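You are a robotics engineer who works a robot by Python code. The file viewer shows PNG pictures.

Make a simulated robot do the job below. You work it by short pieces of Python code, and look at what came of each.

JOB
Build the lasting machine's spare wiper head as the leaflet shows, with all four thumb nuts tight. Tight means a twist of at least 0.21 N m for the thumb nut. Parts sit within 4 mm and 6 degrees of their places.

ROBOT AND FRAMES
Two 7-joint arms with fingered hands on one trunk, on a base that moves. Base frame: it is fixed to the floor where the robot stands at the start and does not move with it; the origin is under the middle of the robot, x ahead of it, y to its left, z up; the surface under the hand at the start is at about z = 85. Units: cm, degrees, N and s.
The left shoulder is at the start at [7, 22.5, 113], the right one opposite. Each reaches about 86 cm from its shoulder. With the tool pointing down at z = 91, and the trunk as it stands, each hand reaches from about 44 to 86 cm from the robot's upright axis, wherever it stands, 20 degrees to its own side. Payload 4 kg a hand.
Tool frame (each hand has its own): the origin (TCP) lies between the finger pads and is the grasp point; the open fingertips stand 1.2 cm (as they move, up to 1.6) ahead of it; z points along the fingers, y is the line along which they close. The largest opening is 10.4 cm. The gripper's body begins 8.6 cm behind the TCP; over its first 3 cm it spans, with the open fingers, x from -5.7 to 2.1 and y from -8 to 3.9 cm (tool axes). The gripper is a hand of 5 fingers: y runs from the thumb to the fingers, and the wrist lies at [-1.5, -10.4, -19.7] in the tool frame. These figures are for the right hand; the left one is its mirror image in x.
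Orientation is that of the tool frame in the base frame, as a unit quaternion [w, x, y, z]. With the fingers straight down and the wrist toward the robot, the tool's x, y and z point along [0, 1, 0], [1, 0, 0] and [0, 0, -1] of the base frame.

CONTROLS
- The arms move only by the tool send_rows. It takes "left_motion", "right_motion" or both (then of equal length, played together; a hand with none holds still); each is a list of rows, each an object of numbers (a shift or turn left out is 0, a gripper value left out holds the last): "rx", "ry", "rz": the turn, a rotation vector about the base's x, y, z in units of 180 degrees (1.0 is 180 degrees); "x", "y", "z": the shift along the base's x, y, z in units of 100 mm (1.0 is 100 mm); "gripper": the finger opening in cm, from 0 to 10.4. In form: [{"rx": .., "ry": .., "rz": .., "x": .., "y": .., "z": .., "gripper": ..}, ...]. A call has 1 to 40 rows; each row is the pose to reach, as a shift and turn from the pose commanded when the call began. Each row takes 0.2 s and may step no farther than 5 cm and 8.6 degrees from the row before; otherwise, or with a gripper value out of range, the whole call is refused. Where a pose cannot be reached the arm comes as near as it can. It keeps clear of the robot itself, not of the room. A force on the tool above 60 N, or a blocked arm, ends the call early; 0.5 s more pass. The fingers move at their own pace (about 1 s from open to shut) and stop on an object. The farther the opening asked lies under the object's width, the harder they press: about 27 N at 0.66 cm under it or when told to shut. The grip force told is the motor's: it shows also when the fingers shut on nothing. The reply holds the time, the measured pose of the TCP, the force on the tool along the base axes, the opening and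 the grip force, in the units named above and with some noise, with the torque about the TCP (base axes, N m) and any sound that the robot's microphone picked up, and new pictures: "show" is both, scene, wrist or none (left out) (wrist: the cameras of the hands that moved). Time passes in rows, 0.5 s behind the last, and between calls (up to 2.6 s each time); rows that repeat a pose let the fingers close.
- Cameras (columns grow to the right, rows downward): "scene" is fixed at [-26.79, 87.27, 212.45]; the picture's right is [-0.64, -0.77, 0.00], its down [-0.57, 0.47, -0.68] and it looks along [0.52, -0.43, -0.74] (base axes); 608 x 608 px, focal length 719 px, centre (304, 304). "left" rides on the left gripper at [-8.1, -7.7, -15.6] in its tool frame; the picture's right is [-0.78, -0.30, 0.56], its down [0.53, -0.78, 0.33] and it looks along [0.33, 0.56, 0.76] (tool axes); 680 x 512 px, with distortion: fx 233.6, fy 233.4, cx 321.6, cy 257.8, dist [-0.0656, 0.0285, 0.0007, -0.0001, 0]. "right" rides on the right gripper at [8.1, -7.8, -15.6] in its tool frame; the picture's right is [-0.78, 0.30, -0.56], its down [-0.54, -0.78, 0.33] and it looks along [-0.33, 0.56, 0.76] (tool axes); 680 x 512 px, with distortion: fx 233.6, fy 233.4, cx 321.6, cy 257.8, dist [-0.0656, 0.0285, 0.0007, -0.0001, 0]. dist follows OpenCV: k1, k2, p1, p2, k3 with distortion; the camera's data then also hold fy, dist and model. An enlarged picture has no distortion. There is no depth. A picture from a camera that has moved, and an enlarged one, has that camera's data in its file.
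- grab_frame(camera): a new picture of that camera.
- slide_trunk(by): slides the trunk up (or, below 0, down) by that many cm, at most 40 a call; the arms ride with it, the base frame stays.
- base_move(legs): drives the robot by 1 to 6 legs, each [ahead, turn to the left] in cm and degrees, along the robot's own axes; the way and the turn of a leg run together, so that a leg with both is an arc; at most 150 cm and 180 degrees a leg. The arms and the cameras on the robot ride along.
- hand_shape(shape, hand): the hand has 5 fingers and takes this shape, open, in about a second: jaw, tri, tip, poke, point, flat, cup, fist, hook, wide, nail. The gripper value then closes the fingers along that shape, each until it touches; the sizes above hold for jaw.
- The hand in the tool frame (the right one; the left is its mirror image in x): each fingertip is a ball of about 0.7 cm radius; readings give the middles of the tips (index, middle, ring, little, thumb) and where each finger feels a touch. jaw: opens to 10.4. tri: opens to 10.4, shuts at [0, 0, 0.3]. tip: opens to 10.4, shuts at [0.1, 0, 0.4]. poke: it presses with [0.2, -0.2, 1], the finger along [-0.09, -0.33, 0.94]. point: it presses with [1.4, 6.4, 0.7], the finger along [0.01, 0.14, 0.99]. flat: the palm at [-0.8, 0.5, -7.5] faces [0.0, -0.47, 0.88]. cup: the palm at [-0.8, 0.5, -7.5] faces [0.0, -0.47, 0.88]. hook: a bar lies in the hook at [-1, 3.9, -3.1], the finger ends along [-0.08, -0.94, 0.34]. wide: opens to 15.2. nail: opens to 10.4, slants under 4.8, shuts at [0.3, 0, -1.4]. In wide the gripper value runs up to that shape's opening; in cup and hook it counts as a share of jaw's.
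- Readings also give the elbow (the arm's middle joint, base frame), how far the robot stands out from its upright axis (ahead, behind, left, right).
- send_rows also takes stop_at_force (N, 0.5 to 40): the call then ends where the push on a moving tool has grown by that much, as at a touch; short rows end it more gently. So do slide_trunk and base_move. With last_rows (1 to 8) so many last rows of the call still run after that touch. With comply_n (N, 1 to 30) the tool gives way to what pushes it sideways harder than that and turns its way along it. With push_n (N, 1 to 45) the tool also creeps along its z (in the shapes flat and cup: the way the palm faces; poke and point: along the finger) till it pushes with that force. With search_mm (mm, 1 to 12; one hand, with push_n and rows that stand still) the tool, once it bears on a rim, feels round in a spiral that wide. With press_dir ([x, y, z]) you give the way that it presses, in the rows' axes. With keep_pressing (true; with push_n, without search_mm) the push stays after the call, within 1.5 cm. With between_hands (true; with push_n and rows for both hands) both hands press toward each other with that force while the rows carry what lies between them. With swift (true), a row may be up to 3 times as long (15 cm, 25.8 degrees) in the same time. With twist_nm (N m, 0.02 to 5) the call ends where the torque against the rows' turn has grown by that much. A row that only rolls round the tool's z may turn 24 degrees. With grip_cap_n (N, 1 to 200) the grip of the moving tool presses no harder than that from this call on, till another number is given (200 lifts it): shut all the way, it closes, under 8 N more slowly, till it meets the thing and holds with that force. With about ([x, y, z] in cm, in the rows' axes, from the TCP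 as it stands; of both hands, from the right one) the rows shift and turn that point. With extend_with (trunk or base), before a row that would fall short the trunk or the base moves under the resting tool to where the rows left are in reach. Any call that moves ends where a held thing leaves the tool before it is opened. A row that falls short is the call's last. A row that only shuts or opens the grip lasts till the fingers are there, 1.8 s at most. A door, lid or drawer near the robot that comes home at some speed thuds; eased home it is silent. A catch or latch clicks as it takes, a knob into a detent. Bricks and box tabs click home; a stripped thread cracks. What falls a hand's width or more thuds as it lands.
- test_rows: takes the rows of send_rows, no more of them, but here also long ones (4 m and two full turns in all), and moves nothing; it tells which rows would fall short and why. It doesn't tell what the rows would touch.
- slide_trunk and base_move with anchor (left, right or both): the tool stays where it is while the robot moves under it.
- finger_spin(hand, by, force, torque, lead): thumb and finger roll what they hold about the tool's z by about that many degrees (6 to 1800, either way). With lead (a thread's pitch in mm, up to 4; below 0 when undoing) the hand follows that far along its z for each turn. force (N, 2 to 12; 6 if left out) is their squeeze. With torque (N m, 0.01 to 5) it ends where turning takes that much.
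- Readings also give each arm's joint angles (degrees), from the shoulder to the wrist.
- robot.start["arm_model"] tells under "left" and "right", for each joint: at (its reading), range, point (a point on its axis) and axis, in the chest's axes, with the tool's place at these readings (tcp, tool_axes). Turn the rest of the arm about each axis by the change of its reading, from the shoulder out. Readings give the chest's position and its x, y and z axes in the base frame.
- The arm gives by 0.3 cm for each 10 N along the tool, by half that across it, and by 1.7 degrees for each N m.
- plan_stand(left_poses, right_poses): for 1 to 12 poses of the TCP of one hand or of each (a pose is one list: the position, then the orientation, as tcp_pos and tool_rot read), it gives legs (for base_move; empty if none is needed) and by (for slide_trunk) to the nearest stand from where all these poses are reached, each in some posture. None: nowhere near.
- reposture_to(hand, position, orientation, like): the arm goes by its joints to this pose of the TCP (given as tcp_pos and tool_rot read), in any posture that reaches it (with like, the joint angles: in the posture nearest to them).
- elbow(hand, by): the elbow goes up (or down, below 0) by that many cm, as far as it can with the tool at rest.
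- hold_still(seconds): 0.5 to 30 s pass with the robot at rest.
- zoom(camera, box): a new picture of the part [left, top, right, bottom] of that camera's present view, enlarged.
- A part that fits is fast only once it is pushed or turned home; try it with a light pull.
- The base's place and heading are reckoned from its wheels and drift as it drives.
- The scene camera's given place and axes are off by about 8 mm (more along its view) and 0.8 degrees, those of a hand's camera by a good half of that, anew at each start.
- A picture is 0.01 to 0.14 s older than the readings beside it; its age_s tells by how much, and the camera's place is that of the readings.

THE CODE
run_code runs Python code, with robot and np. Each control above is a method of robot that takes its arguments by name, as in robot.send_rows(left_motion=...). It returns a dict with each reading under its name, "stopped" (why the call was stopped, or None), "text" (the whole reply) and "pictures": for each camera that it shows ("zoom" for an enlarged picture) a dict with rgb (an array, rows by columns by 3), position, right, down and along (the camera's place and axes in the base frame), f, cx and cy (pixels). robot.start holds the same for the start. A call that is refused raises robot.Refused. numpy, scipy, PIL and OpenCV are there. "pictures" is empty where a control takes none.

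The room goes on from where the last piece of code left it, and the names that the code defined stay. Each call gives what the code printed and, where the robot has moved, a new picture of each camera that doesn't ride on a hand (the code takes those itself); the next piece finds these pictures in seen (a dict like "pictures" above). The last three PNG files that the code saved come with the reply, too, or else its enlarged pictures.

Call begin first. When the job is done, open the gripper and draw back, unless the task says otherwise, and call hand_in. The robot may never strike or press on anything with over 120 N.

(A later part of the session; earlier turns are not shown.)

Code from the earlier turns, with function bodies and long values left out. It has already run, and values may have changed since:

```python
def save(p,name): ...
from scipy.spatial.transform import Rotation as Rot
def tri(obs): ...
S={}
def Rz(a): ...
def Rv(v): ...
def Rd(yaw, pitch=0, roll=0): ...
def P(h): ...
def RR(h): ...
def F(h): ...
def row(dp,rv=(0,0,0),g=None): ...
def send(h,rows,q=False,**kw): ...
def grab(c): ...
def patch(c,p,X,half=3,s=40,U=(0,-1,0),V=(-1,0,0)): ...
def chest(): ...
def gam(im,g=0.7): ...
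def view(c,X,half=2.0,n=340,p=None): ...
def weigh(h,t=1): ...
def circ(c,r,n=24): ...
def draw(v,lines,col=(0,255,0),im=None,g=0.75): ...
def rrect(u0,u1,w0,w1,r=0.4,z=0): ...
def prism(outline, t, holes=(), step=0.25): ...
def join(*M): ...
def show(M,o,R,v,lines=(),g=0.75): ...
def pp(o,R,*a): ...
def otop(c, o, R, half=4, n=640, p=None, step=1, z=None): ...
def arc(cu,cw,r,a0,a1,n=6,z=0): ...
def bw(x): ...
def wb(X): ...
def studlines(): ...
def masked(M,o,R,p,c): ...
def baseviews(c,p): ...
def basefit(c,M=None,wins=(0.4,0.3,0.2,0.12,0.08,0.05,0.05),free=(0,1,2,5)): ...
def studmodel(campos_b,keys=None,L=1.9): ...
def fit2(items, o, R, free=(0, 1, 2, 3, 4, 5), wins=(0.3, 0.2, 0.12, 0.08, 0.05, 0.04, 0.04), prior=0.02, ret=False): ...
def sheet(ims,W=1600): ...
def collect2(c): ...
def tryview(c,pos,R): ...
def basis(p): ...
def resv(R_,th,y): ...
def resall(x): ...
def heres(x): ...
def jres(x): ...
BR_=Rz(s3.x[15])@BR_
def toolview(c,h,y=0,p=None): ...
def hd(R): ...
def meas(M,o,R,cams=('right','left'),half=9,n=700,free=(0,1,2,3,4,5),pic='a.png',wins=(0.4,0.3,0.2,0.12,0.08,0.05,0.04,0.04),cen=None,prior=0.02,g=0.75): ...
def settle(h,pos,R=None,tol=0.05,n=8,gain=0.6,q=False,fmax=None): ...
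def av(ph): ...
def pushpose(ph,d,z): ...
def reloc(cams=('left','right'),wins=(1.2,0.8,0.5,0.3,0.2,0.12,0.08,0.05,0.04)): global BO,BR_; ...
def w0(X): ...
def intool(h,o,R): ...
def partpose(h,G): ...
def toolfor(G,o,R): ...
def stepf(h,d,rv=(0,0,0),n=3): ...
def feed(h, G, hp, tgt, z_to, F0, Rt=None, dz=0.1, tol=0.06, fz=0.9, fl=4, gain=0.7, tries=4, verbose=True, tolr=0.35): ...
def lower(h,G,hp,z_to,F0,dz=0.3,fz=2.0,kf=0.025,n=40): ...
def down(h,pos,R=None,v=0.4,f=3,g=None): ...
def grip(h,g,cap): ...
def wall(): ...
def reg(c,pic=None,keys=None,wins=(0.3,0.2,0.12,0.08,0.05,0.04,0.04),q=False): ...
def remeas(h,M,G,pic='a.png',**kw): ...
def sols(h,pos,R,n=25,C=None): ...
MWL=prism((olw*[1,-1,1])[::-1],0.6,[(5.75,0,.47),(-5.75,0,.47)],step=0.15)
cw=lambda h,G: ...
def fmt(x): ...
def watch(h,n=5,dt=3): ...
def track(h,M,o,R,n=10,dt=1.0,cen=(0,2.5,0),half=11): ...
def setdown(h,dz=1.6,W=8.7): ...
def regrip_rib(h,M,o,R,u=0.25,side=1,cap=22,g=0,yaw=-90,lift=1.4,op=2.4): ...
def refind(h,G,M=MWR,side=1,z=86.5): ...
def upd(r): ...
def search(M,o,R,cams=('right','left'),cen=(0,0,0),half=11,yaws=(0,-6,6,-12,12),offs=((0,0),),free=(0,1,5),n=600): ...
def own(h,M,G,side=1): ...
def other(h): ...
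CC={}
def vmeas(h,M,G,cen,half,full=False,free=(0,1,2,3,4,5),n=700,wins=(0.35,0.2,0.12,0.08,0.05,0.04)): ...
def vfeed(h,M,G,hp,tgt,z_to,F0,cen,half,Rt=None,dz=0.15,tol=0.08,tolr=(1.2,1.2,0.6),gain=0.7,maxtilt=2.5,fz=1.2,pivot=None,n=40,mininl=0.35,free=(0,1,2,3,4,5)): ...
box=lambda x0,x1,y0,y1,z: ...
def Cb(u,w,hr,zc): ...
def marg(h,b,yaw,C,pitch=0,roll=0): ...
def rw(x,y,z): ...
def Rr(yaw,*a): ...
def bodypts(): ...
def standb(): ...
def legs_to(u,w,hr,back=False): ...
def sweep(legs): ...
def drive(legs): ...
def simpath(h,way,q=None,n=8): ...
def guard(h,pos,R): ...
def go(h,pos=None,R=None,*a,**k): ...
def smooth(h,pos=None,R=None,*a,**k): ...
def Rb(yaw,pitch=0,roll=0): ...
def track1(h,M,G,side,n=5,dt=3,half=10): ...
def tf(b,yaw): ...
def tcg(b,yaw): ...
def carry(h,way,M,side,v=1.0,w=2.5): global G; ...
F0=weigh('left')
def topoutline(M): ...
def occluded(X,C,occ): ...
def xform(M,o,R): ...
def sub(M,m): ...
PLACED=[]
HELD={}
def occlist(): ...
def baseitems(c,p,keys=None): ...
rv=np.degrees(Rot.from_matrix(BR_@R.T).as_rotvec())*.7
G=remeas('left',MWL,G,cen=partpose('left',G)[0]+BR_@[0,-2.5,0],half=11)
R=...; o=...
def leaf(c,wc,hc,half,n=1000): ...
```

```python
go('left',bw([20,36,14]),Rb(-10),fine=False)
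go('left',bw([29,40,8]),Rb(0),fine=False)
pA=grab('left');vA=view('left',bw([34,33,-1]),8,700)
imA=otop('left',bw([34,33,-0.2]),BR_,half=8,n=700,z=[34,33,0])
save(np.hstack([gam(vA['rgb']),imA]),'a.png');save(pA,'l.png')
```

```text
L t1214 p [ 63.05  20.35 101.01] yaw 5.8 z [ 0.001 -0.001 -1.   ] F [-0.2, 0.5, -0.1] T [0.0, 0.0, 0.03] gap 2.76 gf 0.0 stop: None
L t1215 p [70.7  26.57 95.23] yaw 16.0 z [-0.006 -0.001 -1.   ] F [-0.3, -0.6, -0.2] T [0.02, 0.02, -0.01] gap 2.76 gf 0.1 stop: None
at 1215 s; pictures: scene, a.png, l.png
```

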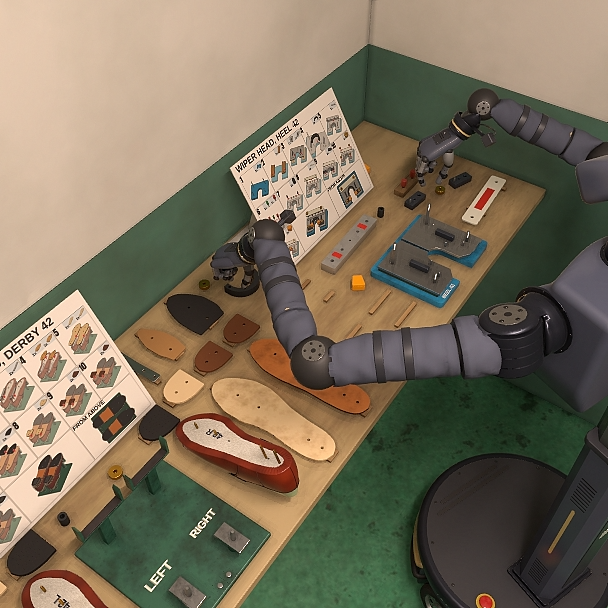

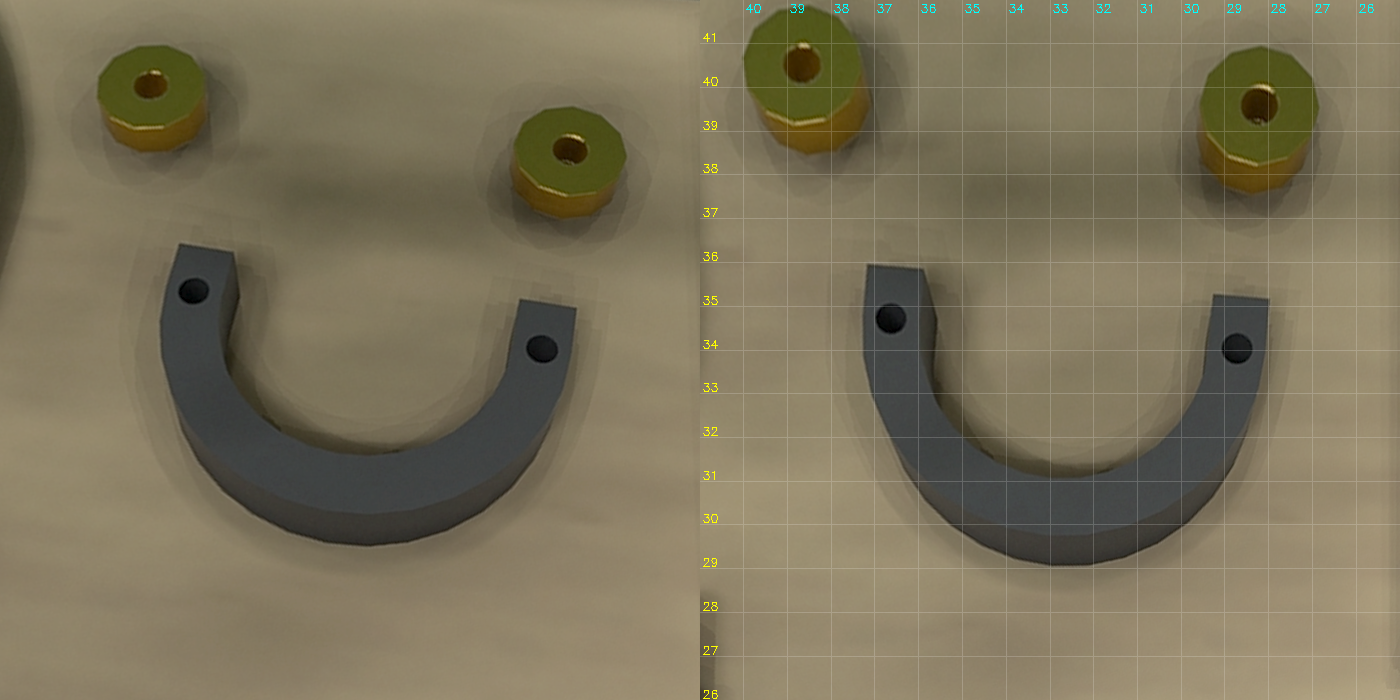

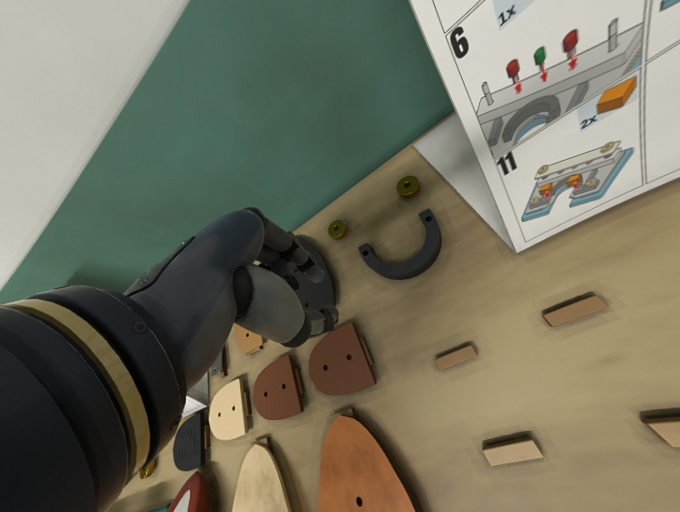

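```python
print(S['left_fingertips'])
ol=np.concatenate([[[-1.2,-4.65,0]],arc(0,0,4.65,-90,90,24),[[-1.2,4.65,0],[-1.2,3.35,0]],arc(0,0,3.35,90,-90,24),[[-1.2,-3.35,0]]])
MBD=prism(ol,1.6,[(0,4,.34),(0,-4,.34)])
go('left',bw([30,30,12]),Rb(35),fine=False)
vB=view('left',bw([33,33,-1]),8,700)
o,R,inl=fit2([(MBD,vA),(MBD,vB)],bw([34.4,32.7,-.4]),BR_@Rz(175),free=(0,1,2,5));pp(wb(o),BR_.T@R,inl)
oBD,RBD=o,R
save(np.hstack([show(MBD,o,R,v,g=.6) for v in(vA,vB)]),'a.png')
C=chest()
print([marg('left',[30.4,33,-.8],y,C) for y in(-5,20,40)])
for b in([4-2.25,0,2.5],[2,0,10],[10,25,-.8]):
    print(b,[marg('left',b,y,C) for y in(-180,-160,-135,-110,-90,0,30,60)],[marg('right',b,y,C) for y in(-30,0,30,60,90,120)])
```

```text
[[-0.1, 1.96, 0.35], [0.88, -0.47, -4.72], [2.46, -0.7, -5.55], [3.58, -0.85, -6.18], [-0.01, -1.98, 0.18]]
L t1216 p [74.41 17.11 99.15] yaw 51.2 z [-0.001  0.004 -1.   ] F [-0.4, -0.5, -0.3] T [-0.03, 0.02, 0.01] gap 2.76 gf 0.2 stop: None
o [34.27 32.61 -0.01] yaw 175.04 tilt [0. 0.] 0.5585585585585585
[' 57 ', ' 43 ', ' 32 ']
[1.75, 0, 2.5] [' 10 ', ' 22 ', ' 35 ', ' 42 ', ' 46 ', ' 20 ', ' 12 ', '  8 '] [' 26 ', ' 37 ', ' 43 ', ' 51 ', ' 35 ', ' 19 ']
[2, 0, 10] ['  6 ', ' 18 ', ' 32 ', ' 43 ', ' 46 ', ' 22 ', ' 15 ', '  8 '] [' 27 ', ' 35 ', ' 41 ', ' 46 ', ' 31 ', ' 15 ']
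[10, 25, -0.8] [' 11 ', ' 17 ', ' 29 ', ' 44 ', ' 48 ', ' 27 ', ' 14 ', '  9 '] ['  - ', '  8 ', ' 14 ', ' 12 ', '  - ', '  - ']
at 1216 s; pictures: scene, a.png
```

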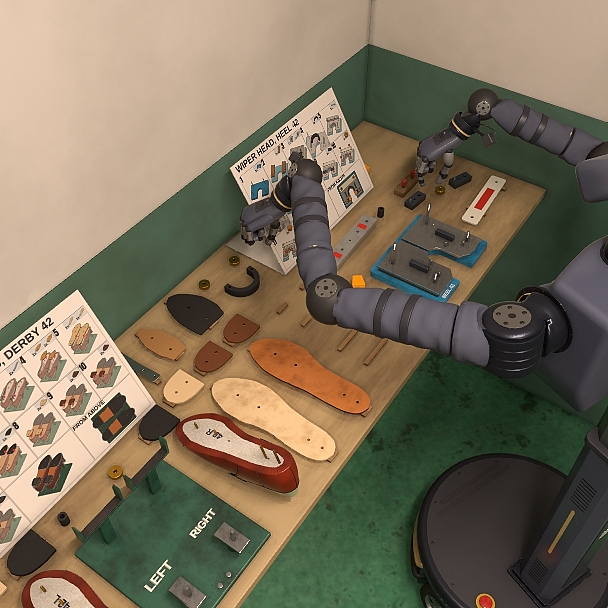

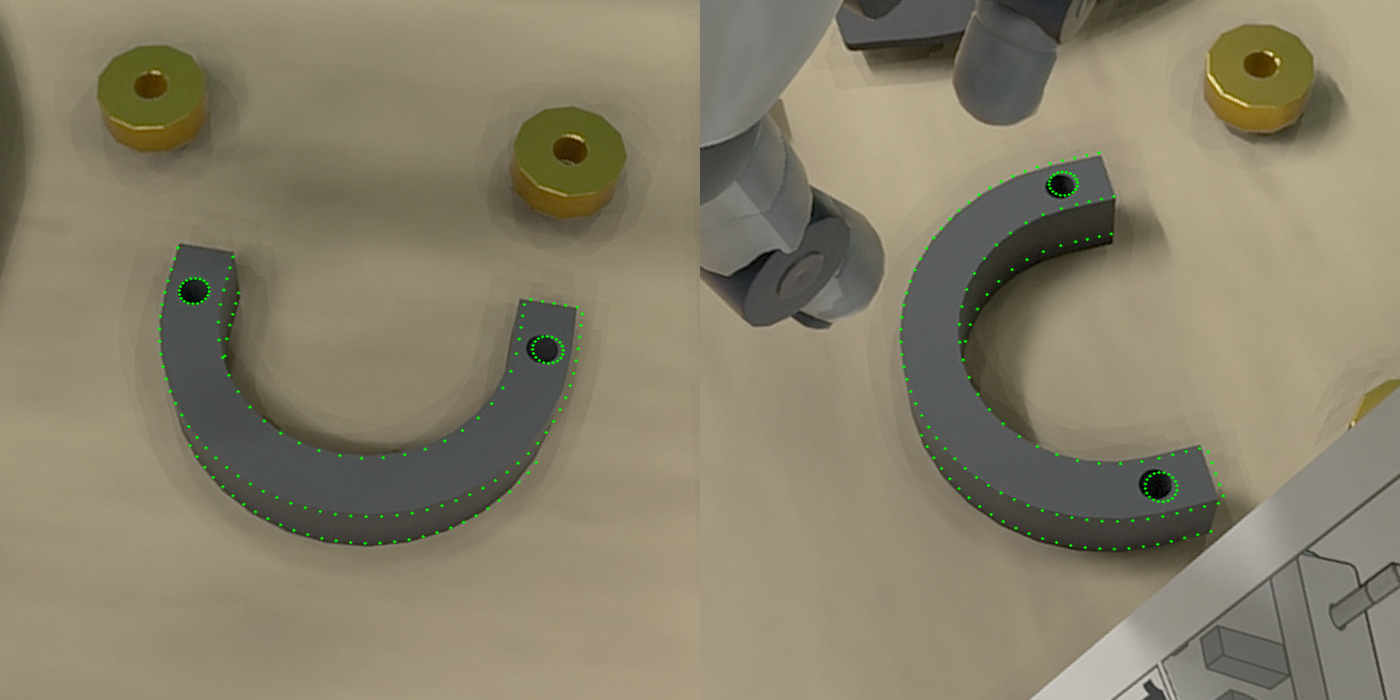

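```python
for a,b in [((193.5,290.5),(361.5,184)),((541.5,348.5),(457,484.5)),((179.5,244),(401,155.5)),((233.5,253),(414,197)),((520,299),(500,445)),((576.5,308),(519,497))]:
    X=tri([(vA,*a),(vB,*b)]);X=X[0] if isinstance(X,tuple) else X;print(wb(X).round(2))
def band(r=4.,hw=.65,t=1.6,leg=1.2,hr=.34,cx=0):
    ol=np.concatenate([[[-leg,-r-hw,0]],arc(cx,0,r+hw,-90,90,24),[[-leg,r+hw,0],[-leg,r-hw,0]],arc(cx,0,r-hw,90,-90,24),[[-leg,-r+hw,0]]])
    return prism(ol,t,[(0,r,hr),(0,-r,hr)],step=.15)
best=[]
for r in(3.9,3.95,4.0):
  for t in(1.6,1.8,2.0):
    for cx in(0,):
      M=band(r,.65,t,cx=cx);o,R,inl=fit2([(M,vA),(M,vB)],oBD,RBD,free=(0,1,2,5),wins=(.15,.08,.05,.04));print(r,t,cx,wb(o).round(2),round(inl,2))
```

```text
[34.57 36.59  0.04]
[33.9  28.74 -0.02]
[35.77 37.1  -0.01]
[35.61 35.82  0.07]
[35.09 29.26  0.03]
[34.99 28.01  0.04]
3.9 1.6 0 [34.15 32.65 -0.05] 0.59
3.9 1.8 0 [34.17 32.65 -0.02] 0.65
3.9 2.0 0 [34.15 32.59  0.07] 0.67
3.95 1.6 0 [34.21 32.7  -0.17] 0.65
3.95 1.8 0 [34.25 32.67 -0.11] 0.6
3.95 2.0 0 [34.32 32.68 -0.11] 0.74
4.0 1.6 0 [34.27 32.6   0.01] 0.52
4.0 1.8 0 [34.26 32.6  -0.01] 0.56
4.0 2.0 0 [34.27 32.6   0.08] 0.57
at 1216 s; pictures: none, as the robot has not moved
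```

```python
MBD=band(3.95,.65,2.0,1.2,.33)
oBD,RBD,inl=fit2([(MBD,vA),(MBD,vB)],oBD,RBD,free=(0,1,2,5),wins=(.15,.08,.05,.04))
ph=15
def bandgrip(o,R): return o+R@Rz(ph)@[3.95,0,0],Rd(hd(R)+180+ph)
gp,Rg=bandgrip(oBD,RBD);print(wb(gp),hd(Rg)-hd(BR_))
go('left',gp+[0,0,5],Rg,g=3.0,fine=False)
down('left',gp+[0,0,2.0],Rg,v=.6)
v=view('left',oBD+RBD@[2,0,0],7,760)
oBD,RBD,inl=fit2([(MBD,v)],oBD,RBD,free=(0,1,5));pp(wb(oBD),BR_.T@RBD,inl)
gp,Rg=bandgrip(oBD,RBD)
settle('left',gp+[0,0,1.6],Rg,tol=.07,n=6,gain=.8,q=True);print(RR('left').T@(P('left')-gp))
v=view('left',oBD+RBD@[2,0,0],7,760);save(show(MBD,oBD,RBD,v,g=.6),'a.png')
```

```text
[30.43182585 31.99231243 -0.11384088] 99.97281247380312
L t1218 p [74.28 19.25 92.08] yaw 25.7 z [ 0.003  0.008 -1.   ] F [0.0, -0.1, 0.2] T [-0.03, 0.0, 0.03] gap 3.25 gf 0.1 stop: None
L t1219 p [74.25 19.3  89.  ] yaw 25.9 z [ 0.002 -0.008 -1.   ] F [0.1, -0.5, 0.6] T [-0.03, 0.0, 0.03] gap 3.25 gf 0.1 stop: None
o [34.29 32.8  -0.11] yaw 175.11 tilt [0. 0.] 0.7904191616766467
[ 0.0552548   0.04424706 -1.69267504]
at 1223 s; pictures: scene, a.png
```

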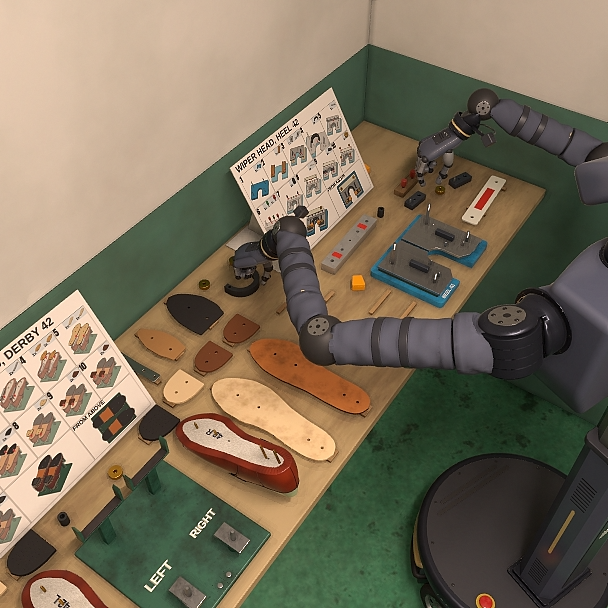

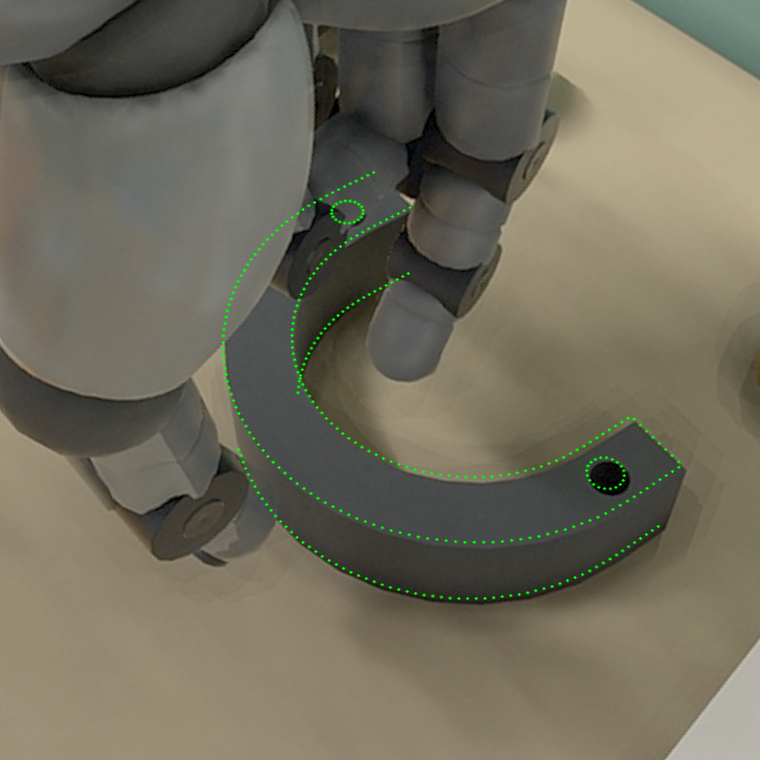

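```python
F0=weigh('left',.5)
down('left',gp+[0,0,-.55],Rg,v=.3,f=2.5)
send('left',[row([0,0,0],g=0)]*2,grip_cap_n=10,q=True);print('shut',(RR('left').T@(P('left')-gp)).round(2),S['left_gripper_force'],S['left_finger_gap'],F('left'),fmt(S.get('left_touch')))
v=view('left',oBD+RBD@[2,0,0],7,760);oBD,RBD,inl=fit2([(MBD,v)],oBD,RBD,free=(0,1,5));G=intool('left',oBD,RBD)
send('left',[row([0,0,0.2*i]) for i in range(1,7)],q=True)
weigh('left',2)
o,R=partpose('left',G);v=view('left',o+R@[2,0,0],7,760);o,R,inl=fit2([(MBD,v)],o,R);pp(wb(o),BR_.T@R,inl);G=intool('left',o,R)
save(show(MBD,o,R,v,g=.6),'a.png')
```

```text
mean F [0.05, 0.23, 0.14] T [0.01, -0.03, -0.04] gap 3.25 touch None
L t1225 p [74.18 19.19 86.47] yaw 25.8 z [ 0.     0.004 -1.   ] F [-0.8, -1.6, 0.0] T [0.02, 0.01, -0.01] gap 3.25 gf 0.0 stop: None
shut [-0.1  -0.09  0.59] 9.8 0.86 [0.  0.4 0.2] (-0.06 0.59 0.44) - - - (0.06 -0.73 0.33)
mean F [-0.05, -0.08, -0.26] T [-0.02, 0.0, 0.01] gap 0.7 touch [[-0.09, 0.63, 0.42], None, None, None, [-0.03, -0.79, 0.37]]
o [34.16 32.46  1.1 ] yaw 172.11 tilt [1.32 1.4 ] 0.6606060606060606
at 1230 s; pictures: scene, a.png
```

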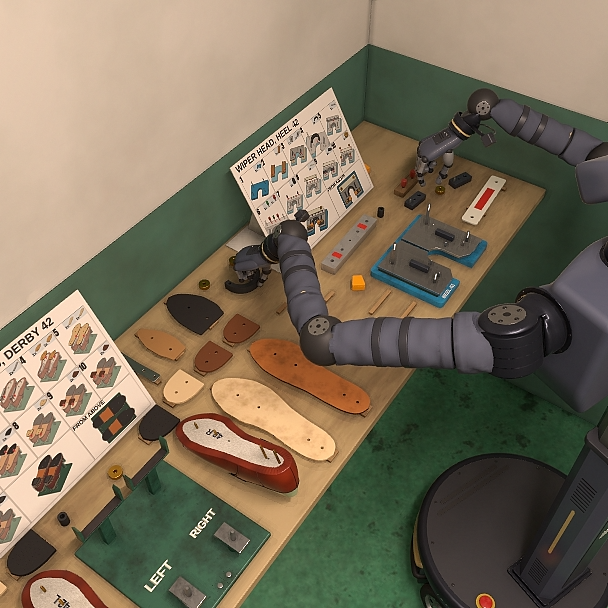

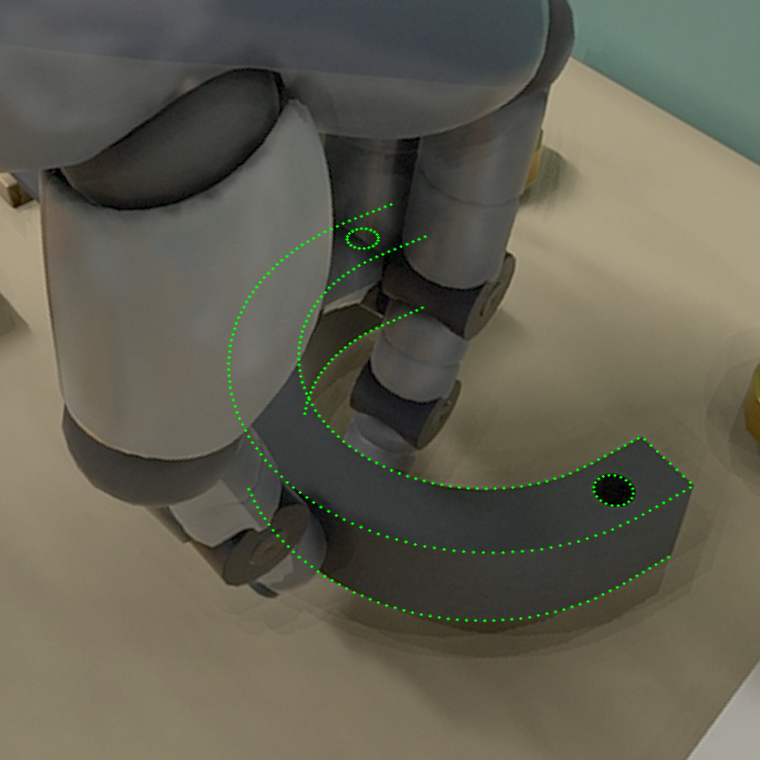

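```python
reg('right');vp1=[view('right',bw([-2.2,s*4,2.4]),1.3,380) for s in(1,-1)]
go('right',bw([3,-15,11]),Rb(60),fine=False);print(wall())
reg('right');vp2=[view('right',bw([-2.2,s*4,2.4]),1.3,380) for s in(1,-1)]
def pinlines(u,w,z0=1.4,r=.25,h=1.55): return [np.array([bw(x) for x in circ([u,w,z0],r)]),np.array([bw(x) for x in circ([u,w,z0+h],r*.5)])]
save(np.hstack([draw(v,pinlines(*c)) for v,c in zip(vp1+vp2,[(-2.22,4.01),(-2.17,-3.99)]*2)]),'a.png')
def tb(b,yaw): return toolfor(G,bw(b),BR_@Rz(yaw))
way=[tb([34,33,11],172),tb([18,30,13],130),tb([8,22,14],70),tb([-2,8,13.5],15),tb([-2.2,0,13],0),tb([-2.2,0,4],0)]
for r,w_ in zip(simpath('left',way),way): print(wb(w_[0]).round(1),r)
```

```text
reg right o [-0.02 -0.12  0.01] yaw 0.04 tilt [0. 0.] 0.65
R t1231 p [ 60.77 -33.5   98.06] yaw 75.9 z [ 0.009  0.005 -1.   ] F [0.2, 0.0, -0.2] T [-0.02, 0.01, 0.01] gap 2.43 gf 0.2 stop: None
(np.float64(17.3), np.float64(19.7))
reg right o [-0.18 -0.07 -0.03] yaw 0.04 tilt [0. 0.] 0.74
[30.3 32.7 10.2] (np.float64(76.0), np.float64(0.0), 36, 109, array([ 76.,  46., -69.,  77.,  44., -79.,  59.]))
[15.  32.3 12.2] (np.float64(77.1), np.float64(0.0), 31, 113, array([ 71.,  70., -65., 113.,  66., -66.,  32.]))
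[ 8.5 25.7 13.2] (np.float64(81.0), np.float64(0.0), 32, 113, array([ 71.,  62., -62., 103., 104., -69., -34.]))
[ 1.3  9.8 12.7] (np.float64(59.2), np.float64(0.0), 23, 112, array([ 77.,  27., -67.,  81., 113., -92., -70.]))
[ 1.5  0.8 12.2] (np.float64(47.5), np.float64(0.0), 14, 112, array([  82.,    6.,  -70.,   53.,  112., -101.,  -89.]))
[1.5 0.8 3.2] (np.float64(47.5), np.float64(0.0), 15, 110, array([ 75.,   5., -74.,  51., 108., -95., -95.]))
at 1231 s; pictures: scene, a.png
```

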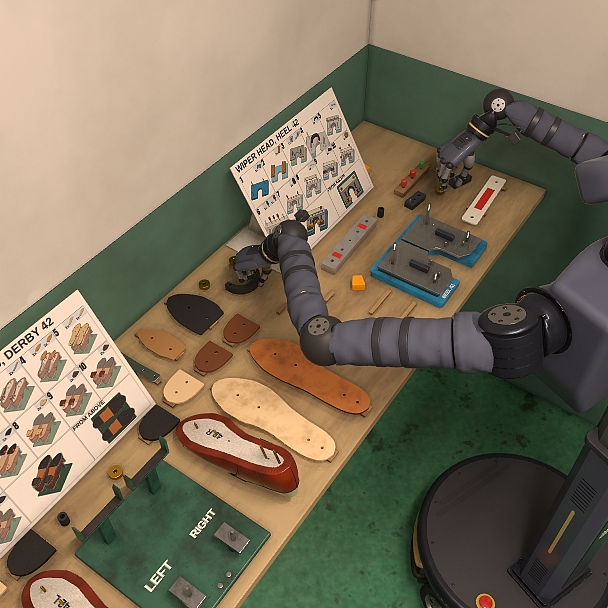

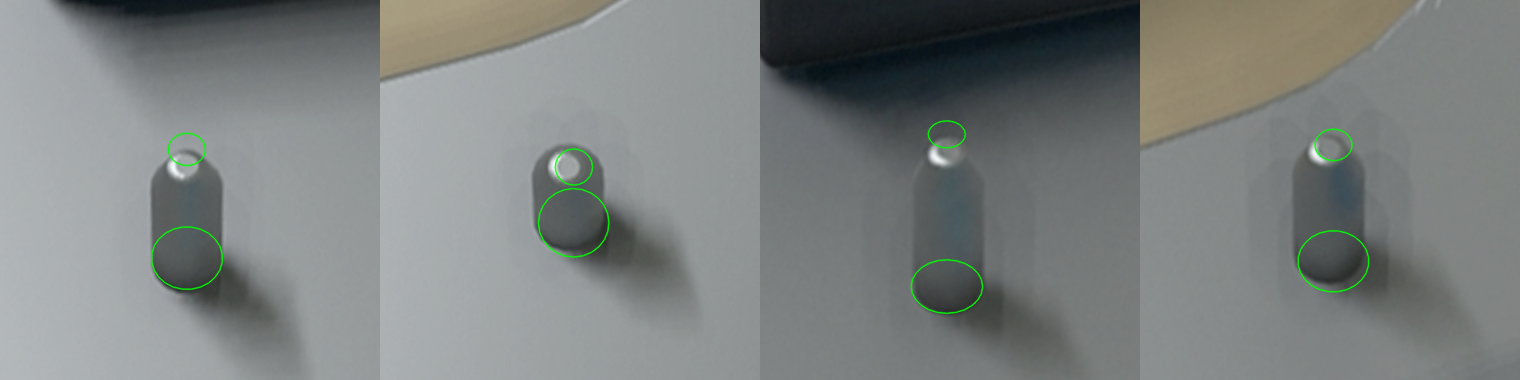

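```python
for w_ in way[:5]:
    smooth('left',*w_,v=1.6,w=5,q=True);print(S['left_gripper_force'],S['left_finger_gap'],end=' | ')
smooth('left',*tb([-2.2,0,7.5],0),v=1,q=True)
HELD['left']=(MBD,(0,-2))
F0=weigh('left')
G=remeas('left',MBD,G,cen=bw([-.5,0,6.5]),half=7.5)
```

```text
9.3 0.71 | 10.5 0.71 | 10.4 0.73 | 9.9 0.73 | 9.7 0.73 | mean F [-0.16, 0.05, -0.52] T [0.01, -0.07, -0.02] gap 0.73 touch [[-0.2, 0.61, 0.36], None, None, None, [-0.06, -0.83, 0.32]]
reg right o [-0.17 -0.08 -0.03] yaw 0.04 tilt [0. 0.] 0.72
reg left o [ 0.05 -0.1  -0.06] yaw 0.01 tilt [0. 0.] 0.84
o [-2.29 -0.02  7.54] yaw 2.77 tilt [ 0.36 -0.88] 0.64
G [-0.41  3.84 -0.76]
at 1250 s; pictures: scene, a.png
```

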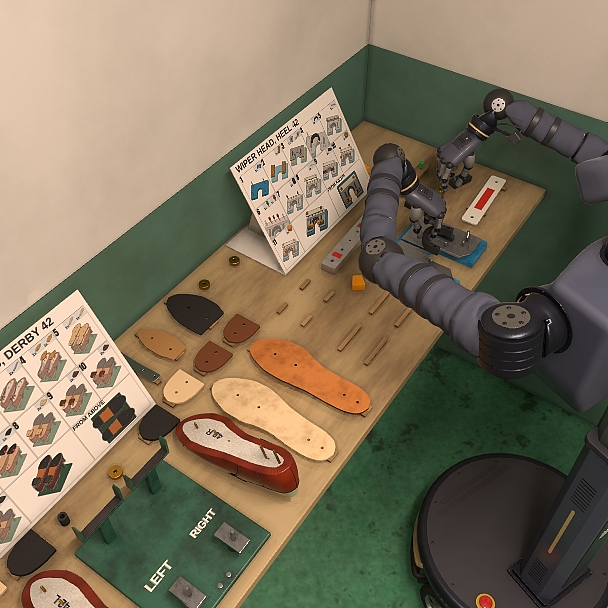

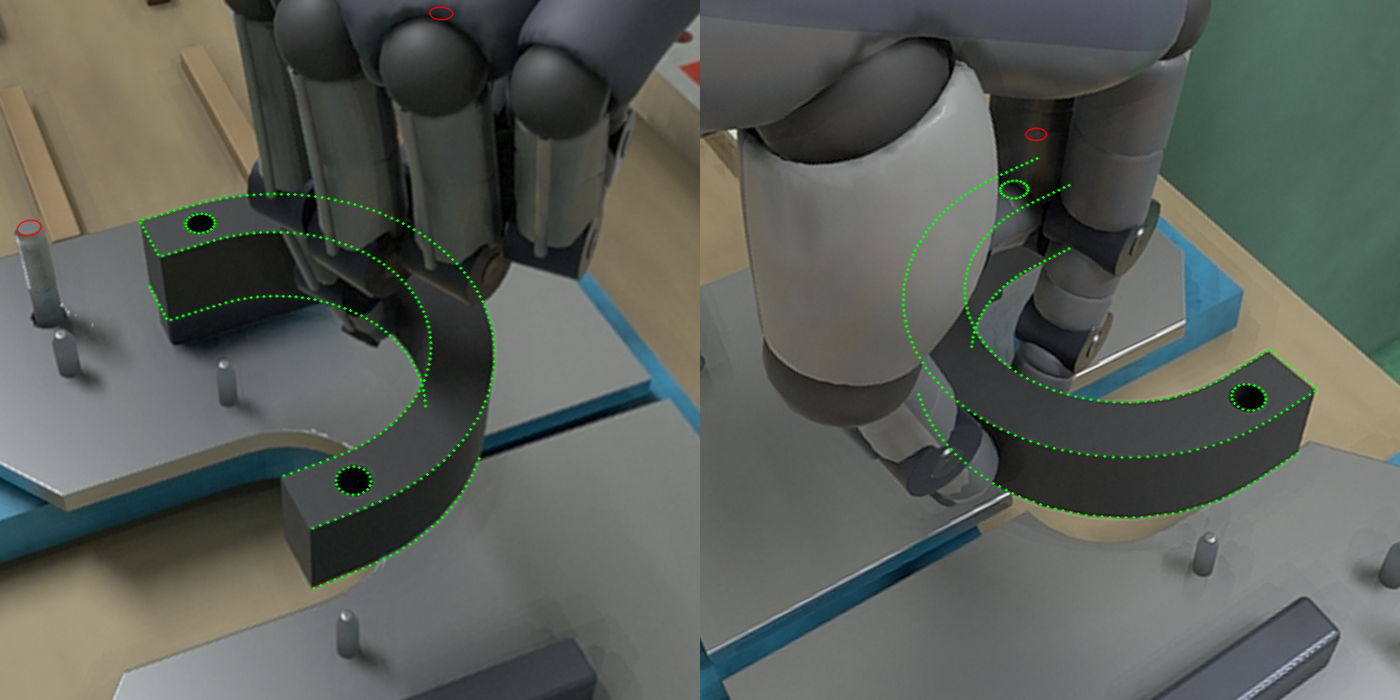

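```python
CC.clear()
res,G=vfeed('left',MBD,G,[0,0,-2],[-2.21,0.01],3.15,F0,[1.7,0,-1],7.5,Rt=BR_,dz=.7,tolr=(1.2,1.2,.7),maxtilt=4)
```

```text
(-0.08 -0.00 z5.53 y2.7 t0.3,-0.9 i0.63|0.0 0.0 0.0) (-0.06 -0.06 z5.61 y1.9 t-1.7,-0.9 i0.57|0.1 -0.4 0.0) (-0.06 0.01 z5.58 y0.5 t-0.1,-0.4 i0.57|-0.3 0.2 -0.0) (-0.02 0.01 z4.86 y-0.7 t1.5,-0.5 i0.64|-0.2 -0.2 -0.2) (0.02 0.05 z4.86 y-0.6 t-0.1,-0.3 i0.57|-0.3 -0.1 0.2) (0.04 0.09 z4.12 y-0.6 t0.2,-0.4 i0.67|-0.2 0.0 -0.0) (0.04 0.07 z4.12 y-0.7 t0.0,-0.5 i0.69|0.6 -0.2 -0.1) (0.04 0.01 z3.40 y-0.7 t-0.1,-0.5 i0.68|-0.2 -0.2 -0.2) (0.01 -0.04 z3.20 y-0.0 t-0.7,-0.5 i0.62|-0.0 -0.2 0.1) (0.03 0.06 z3.05 y-0.6 t-0.3,-0.7 i0.71|0.0 0.1 0.2) 
 done
at 1257 s; pictures: scene, a.png
```

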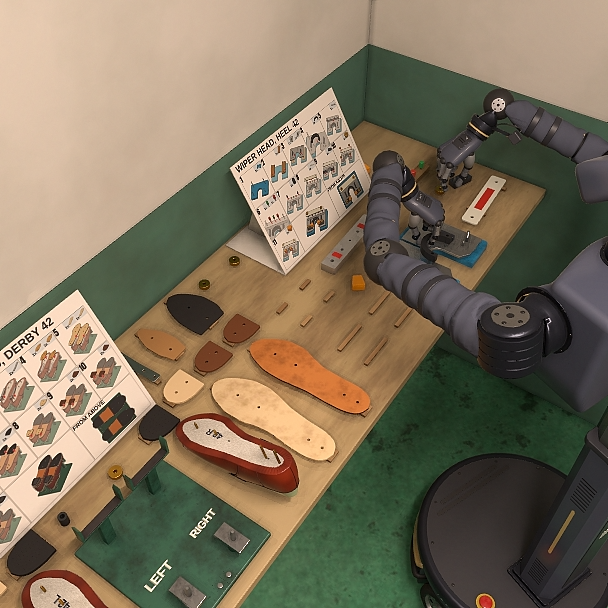

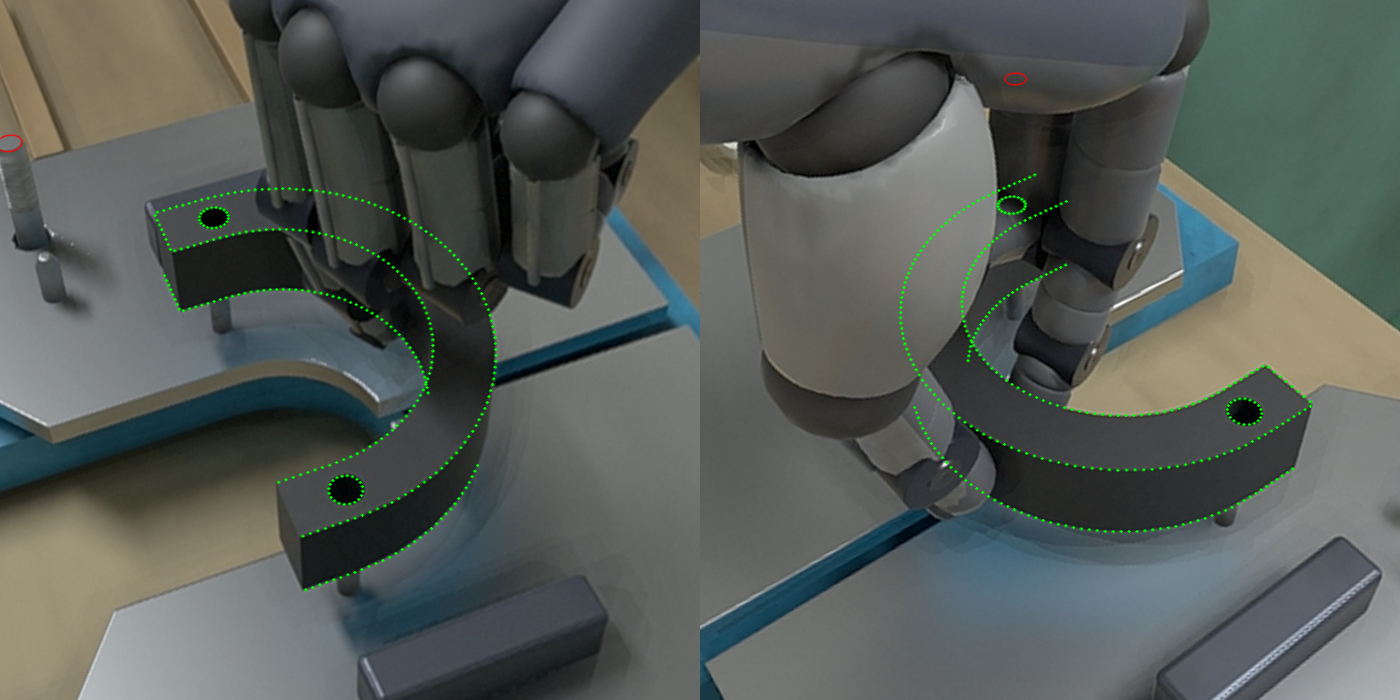

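```python
res,G=vfeed('left',MBD,G,[0,0,-2],[-2.21,0.01],1.5,F0,[1.7,0,-1],7.5,dz=.25,tol=.1,maxtilt=3.5,fz=1.0)
```

```text
(0.03 0.06 z3.05 y-0.6 t-0.3,-0.7 i0.72|0.0 0.0 0.0) (0.04 0.01 z2.85 y-0.6 t-0.1,-0.6 i0.65|0.5 -0.3 -0.1) (0.07 0.05 z2.52 y-0.6 t-0.5,-0.7 i0.70|0.0 0.2 -0.1) (0.03 -0.01 z2.33 y0.8 t-1.8,-0.8 i0.51|0.0 -0.2 0.4) (0.04 -0.03 z2.06 y-0.7 t-0.0,-0.6 i0.69|0.0 -0.1 0.5) (-0.01 -0.12 z1.94 y-0.7 t0.1,-0.4 i0.61|-0.1 -0.2 -0.1) (0.08 0.06 z1.80 y-0.2 t-0.1,-0.8 i0.55|0.0 -0.0 -0.3) (0.06 0.00 z1.61 y-0.1 t0.1,-1.4 i0.73|-0.2 0.3 -0.1) (0.05 0.04 z1.47 y-0.4 t0.0,-0.2 i0.70|0.3 0.1 0.4) 
 done
at 1263 s; pictures: scene, a.png
```

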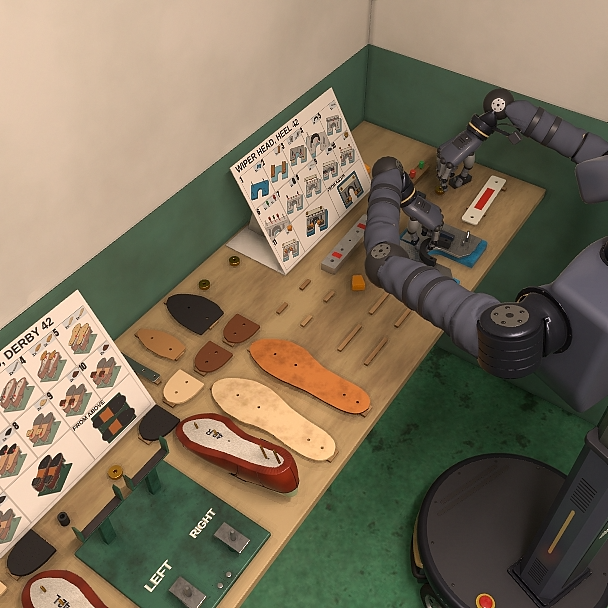

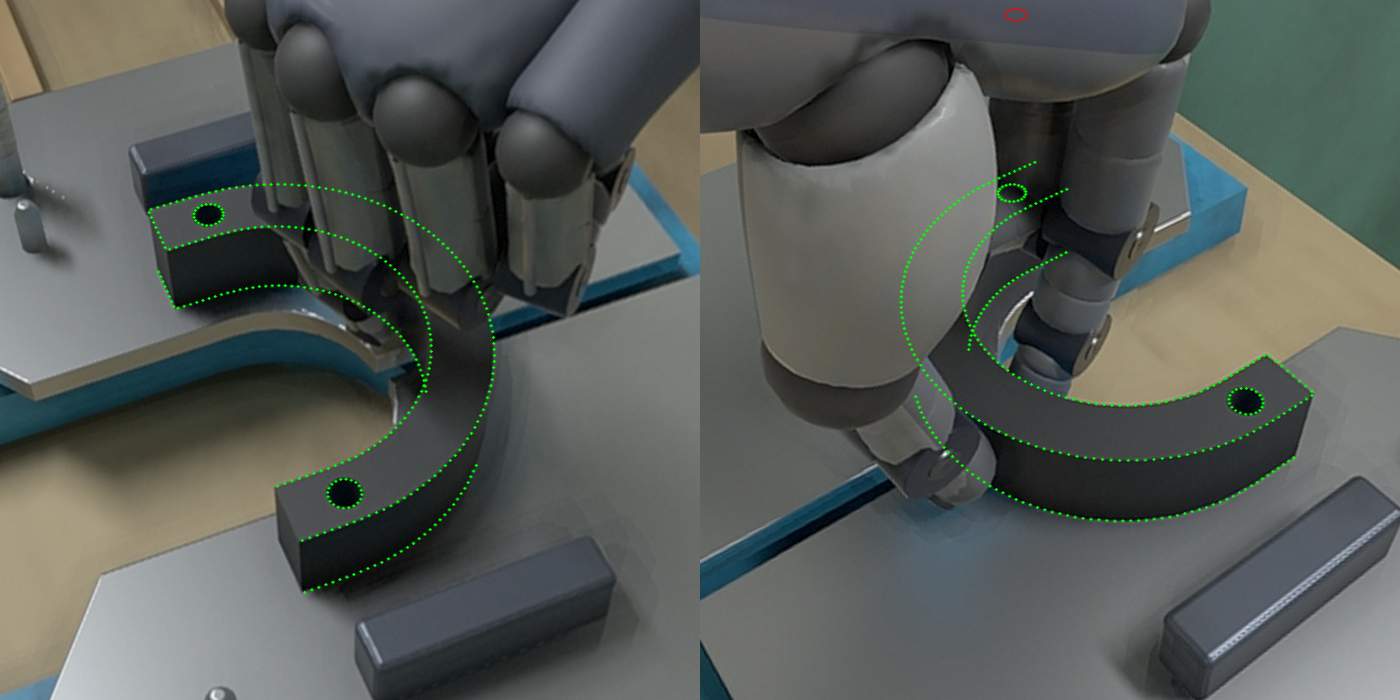

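```python
stepf('left',[0,0,-.06])
send('left',[row([0,0,0],g=2.6)]*3,q=True);print(F('left'))
o,R=partpose('left',G);HELD.clear()
down('left',P('left')+[0,0,3],v=.5)
go('left',P('left')+[0,0,8],fine=False)
go('left',bw([8,16,15]),Rb(-70),fine=False)
PLACED.append(['BD',MBD,np.array([-2.2,0,3.4]),np.eye(3),(0,-2),False])
reg('left');reg('right')
o,R,vs=meas(MBD,bw([-2.2,0,3.4]),BR_,cen=bw([0,0,2.4]),half=9,n=760)
PLACED[-1][2:4]=[wb(o),BR_.T@R]
```

```text
[-0.5 -0.8  0.6]
L t1267 p [ 55.12 -18.76  92.8 ] yaw -149.4 z [-0.012 -0.046 -0.999] F [-0.1, 0.9, 0.0] T [0.03, -0.01, 0.0] gap 2.35 gf 0.1 stop: None
L t1268 p [ 54.98 -18.74 100.77] yaw -149.4 z [-0.012 -0.046 -0.999] F [-0.3, 0.0, 0.6] T [-0.03, -0.01, 0.0] gap 2.35 gf 0.1 stop: None
L t1271 p [ 57.17  -2.25 102.14] yaw -54.4 z [ 0.  0. -1.] F [-1.0, -0.2, 0.3] T [-0.05, 0.02, -0.02] gap 2.35 gf 0.0 stop: None
reg left o [-0.01 -0.06 -0.02] yaw 0.00 tilt [0. 0.] 0.67
reg right o [-0.16 -0.11 -0.02] yaw 0.02 tilt [0. 0.] 0.71
o [-2.15  0.01  3.44] yaw -0.33 tilt [0.01 0.01] 0.86
at 1271 s; pictures: scene, a.png
```

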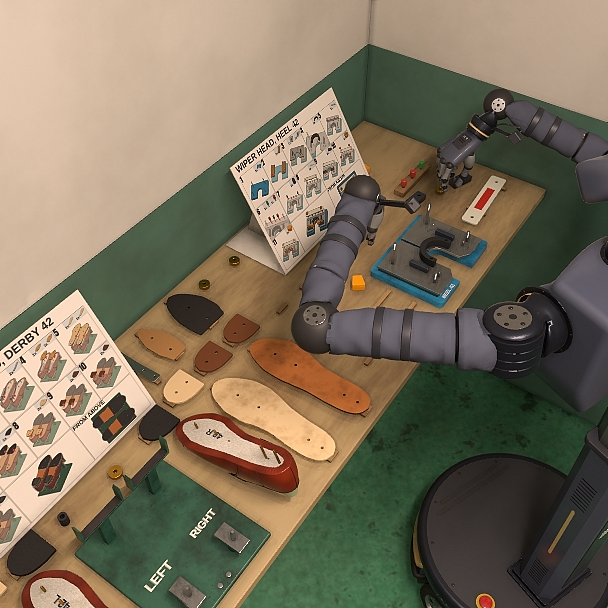

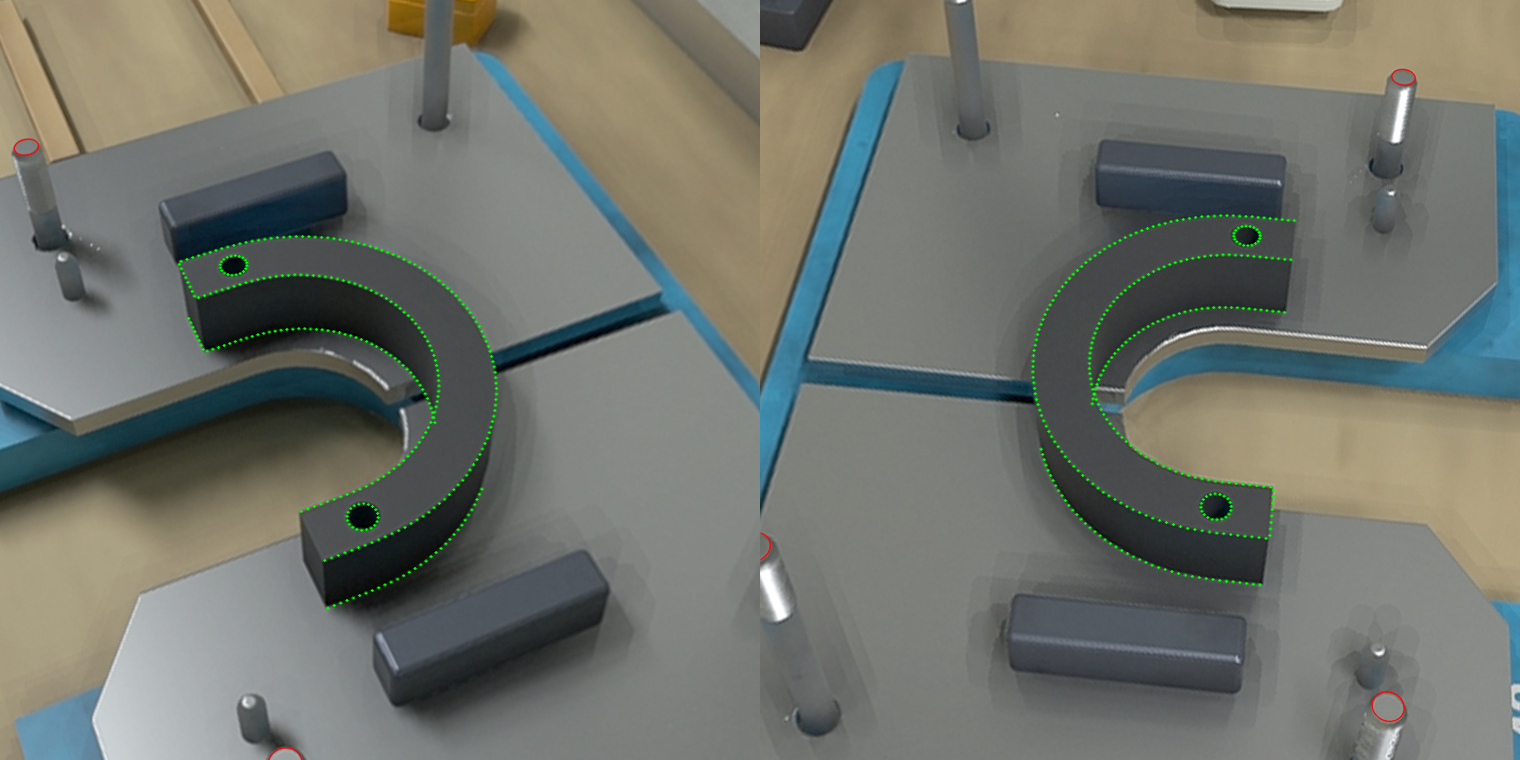

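```python
upd(robot.hand_shape(shape='tri',hand='left'))
go('left',bw([12,14,13]),Rb(-10),g=5.6,fine=False)
go('right',bw([4,-14,14]),Rb(30),fine=False)
reg('left');reg('right')
MBAR=prism(rrect(-2,2,-11,11,.3),2,[(0,8.75,.46),(0,-8.75,.46),(0,4,.42),(0,-4,.42),(0,0,.27)])
o,R,vs=search(MBAR,bw([19.5,7,0]),BR_@Rz(2),half=13,yaws=(0,-3,3),offs=((0,0),(0,1),(0,-1)),n=780)
o,R,vs=meas(MBAR,o,R,half=13,n=780,free=(0,1,2,5));oBAR,RBAR=o,R
```

```text
L t1275 p [ 61.4   -3.11 100.18] yaw 6.1 z [ 0.002 -0.004 -1.   ] F [0.1, -0.4, -0.2] T [0.01, 0.03, 0.01] gap 5.57 gf 0.0 stop: None
R t1276 p [ 61.49 -32.29 101.14] yaw 45.8 z [ 0.002  0.004 -1.   ] F [-0.1, -0.2, 0.4] T [0.0, 0.0, -0.01] gap 2.43 gf 0.0 stop: None
reg left o [ 0.1  -0.01  0.09] yaw 0.12 tilt [0. 0.] 0.7
reg right o [-0.02 -0.13 -0.05] yaw -0.07 tilt [0. 0.] 0.66
o [19.48  6.62  0.  ] yaw 2.05 tilt [0. 0.] 0.5161290322580645
o [19.33  6.56  0.2 ] yaw 1.89 tilt [0. 0.] 0.75
at 1276 s; pictures: scene, a.png
```

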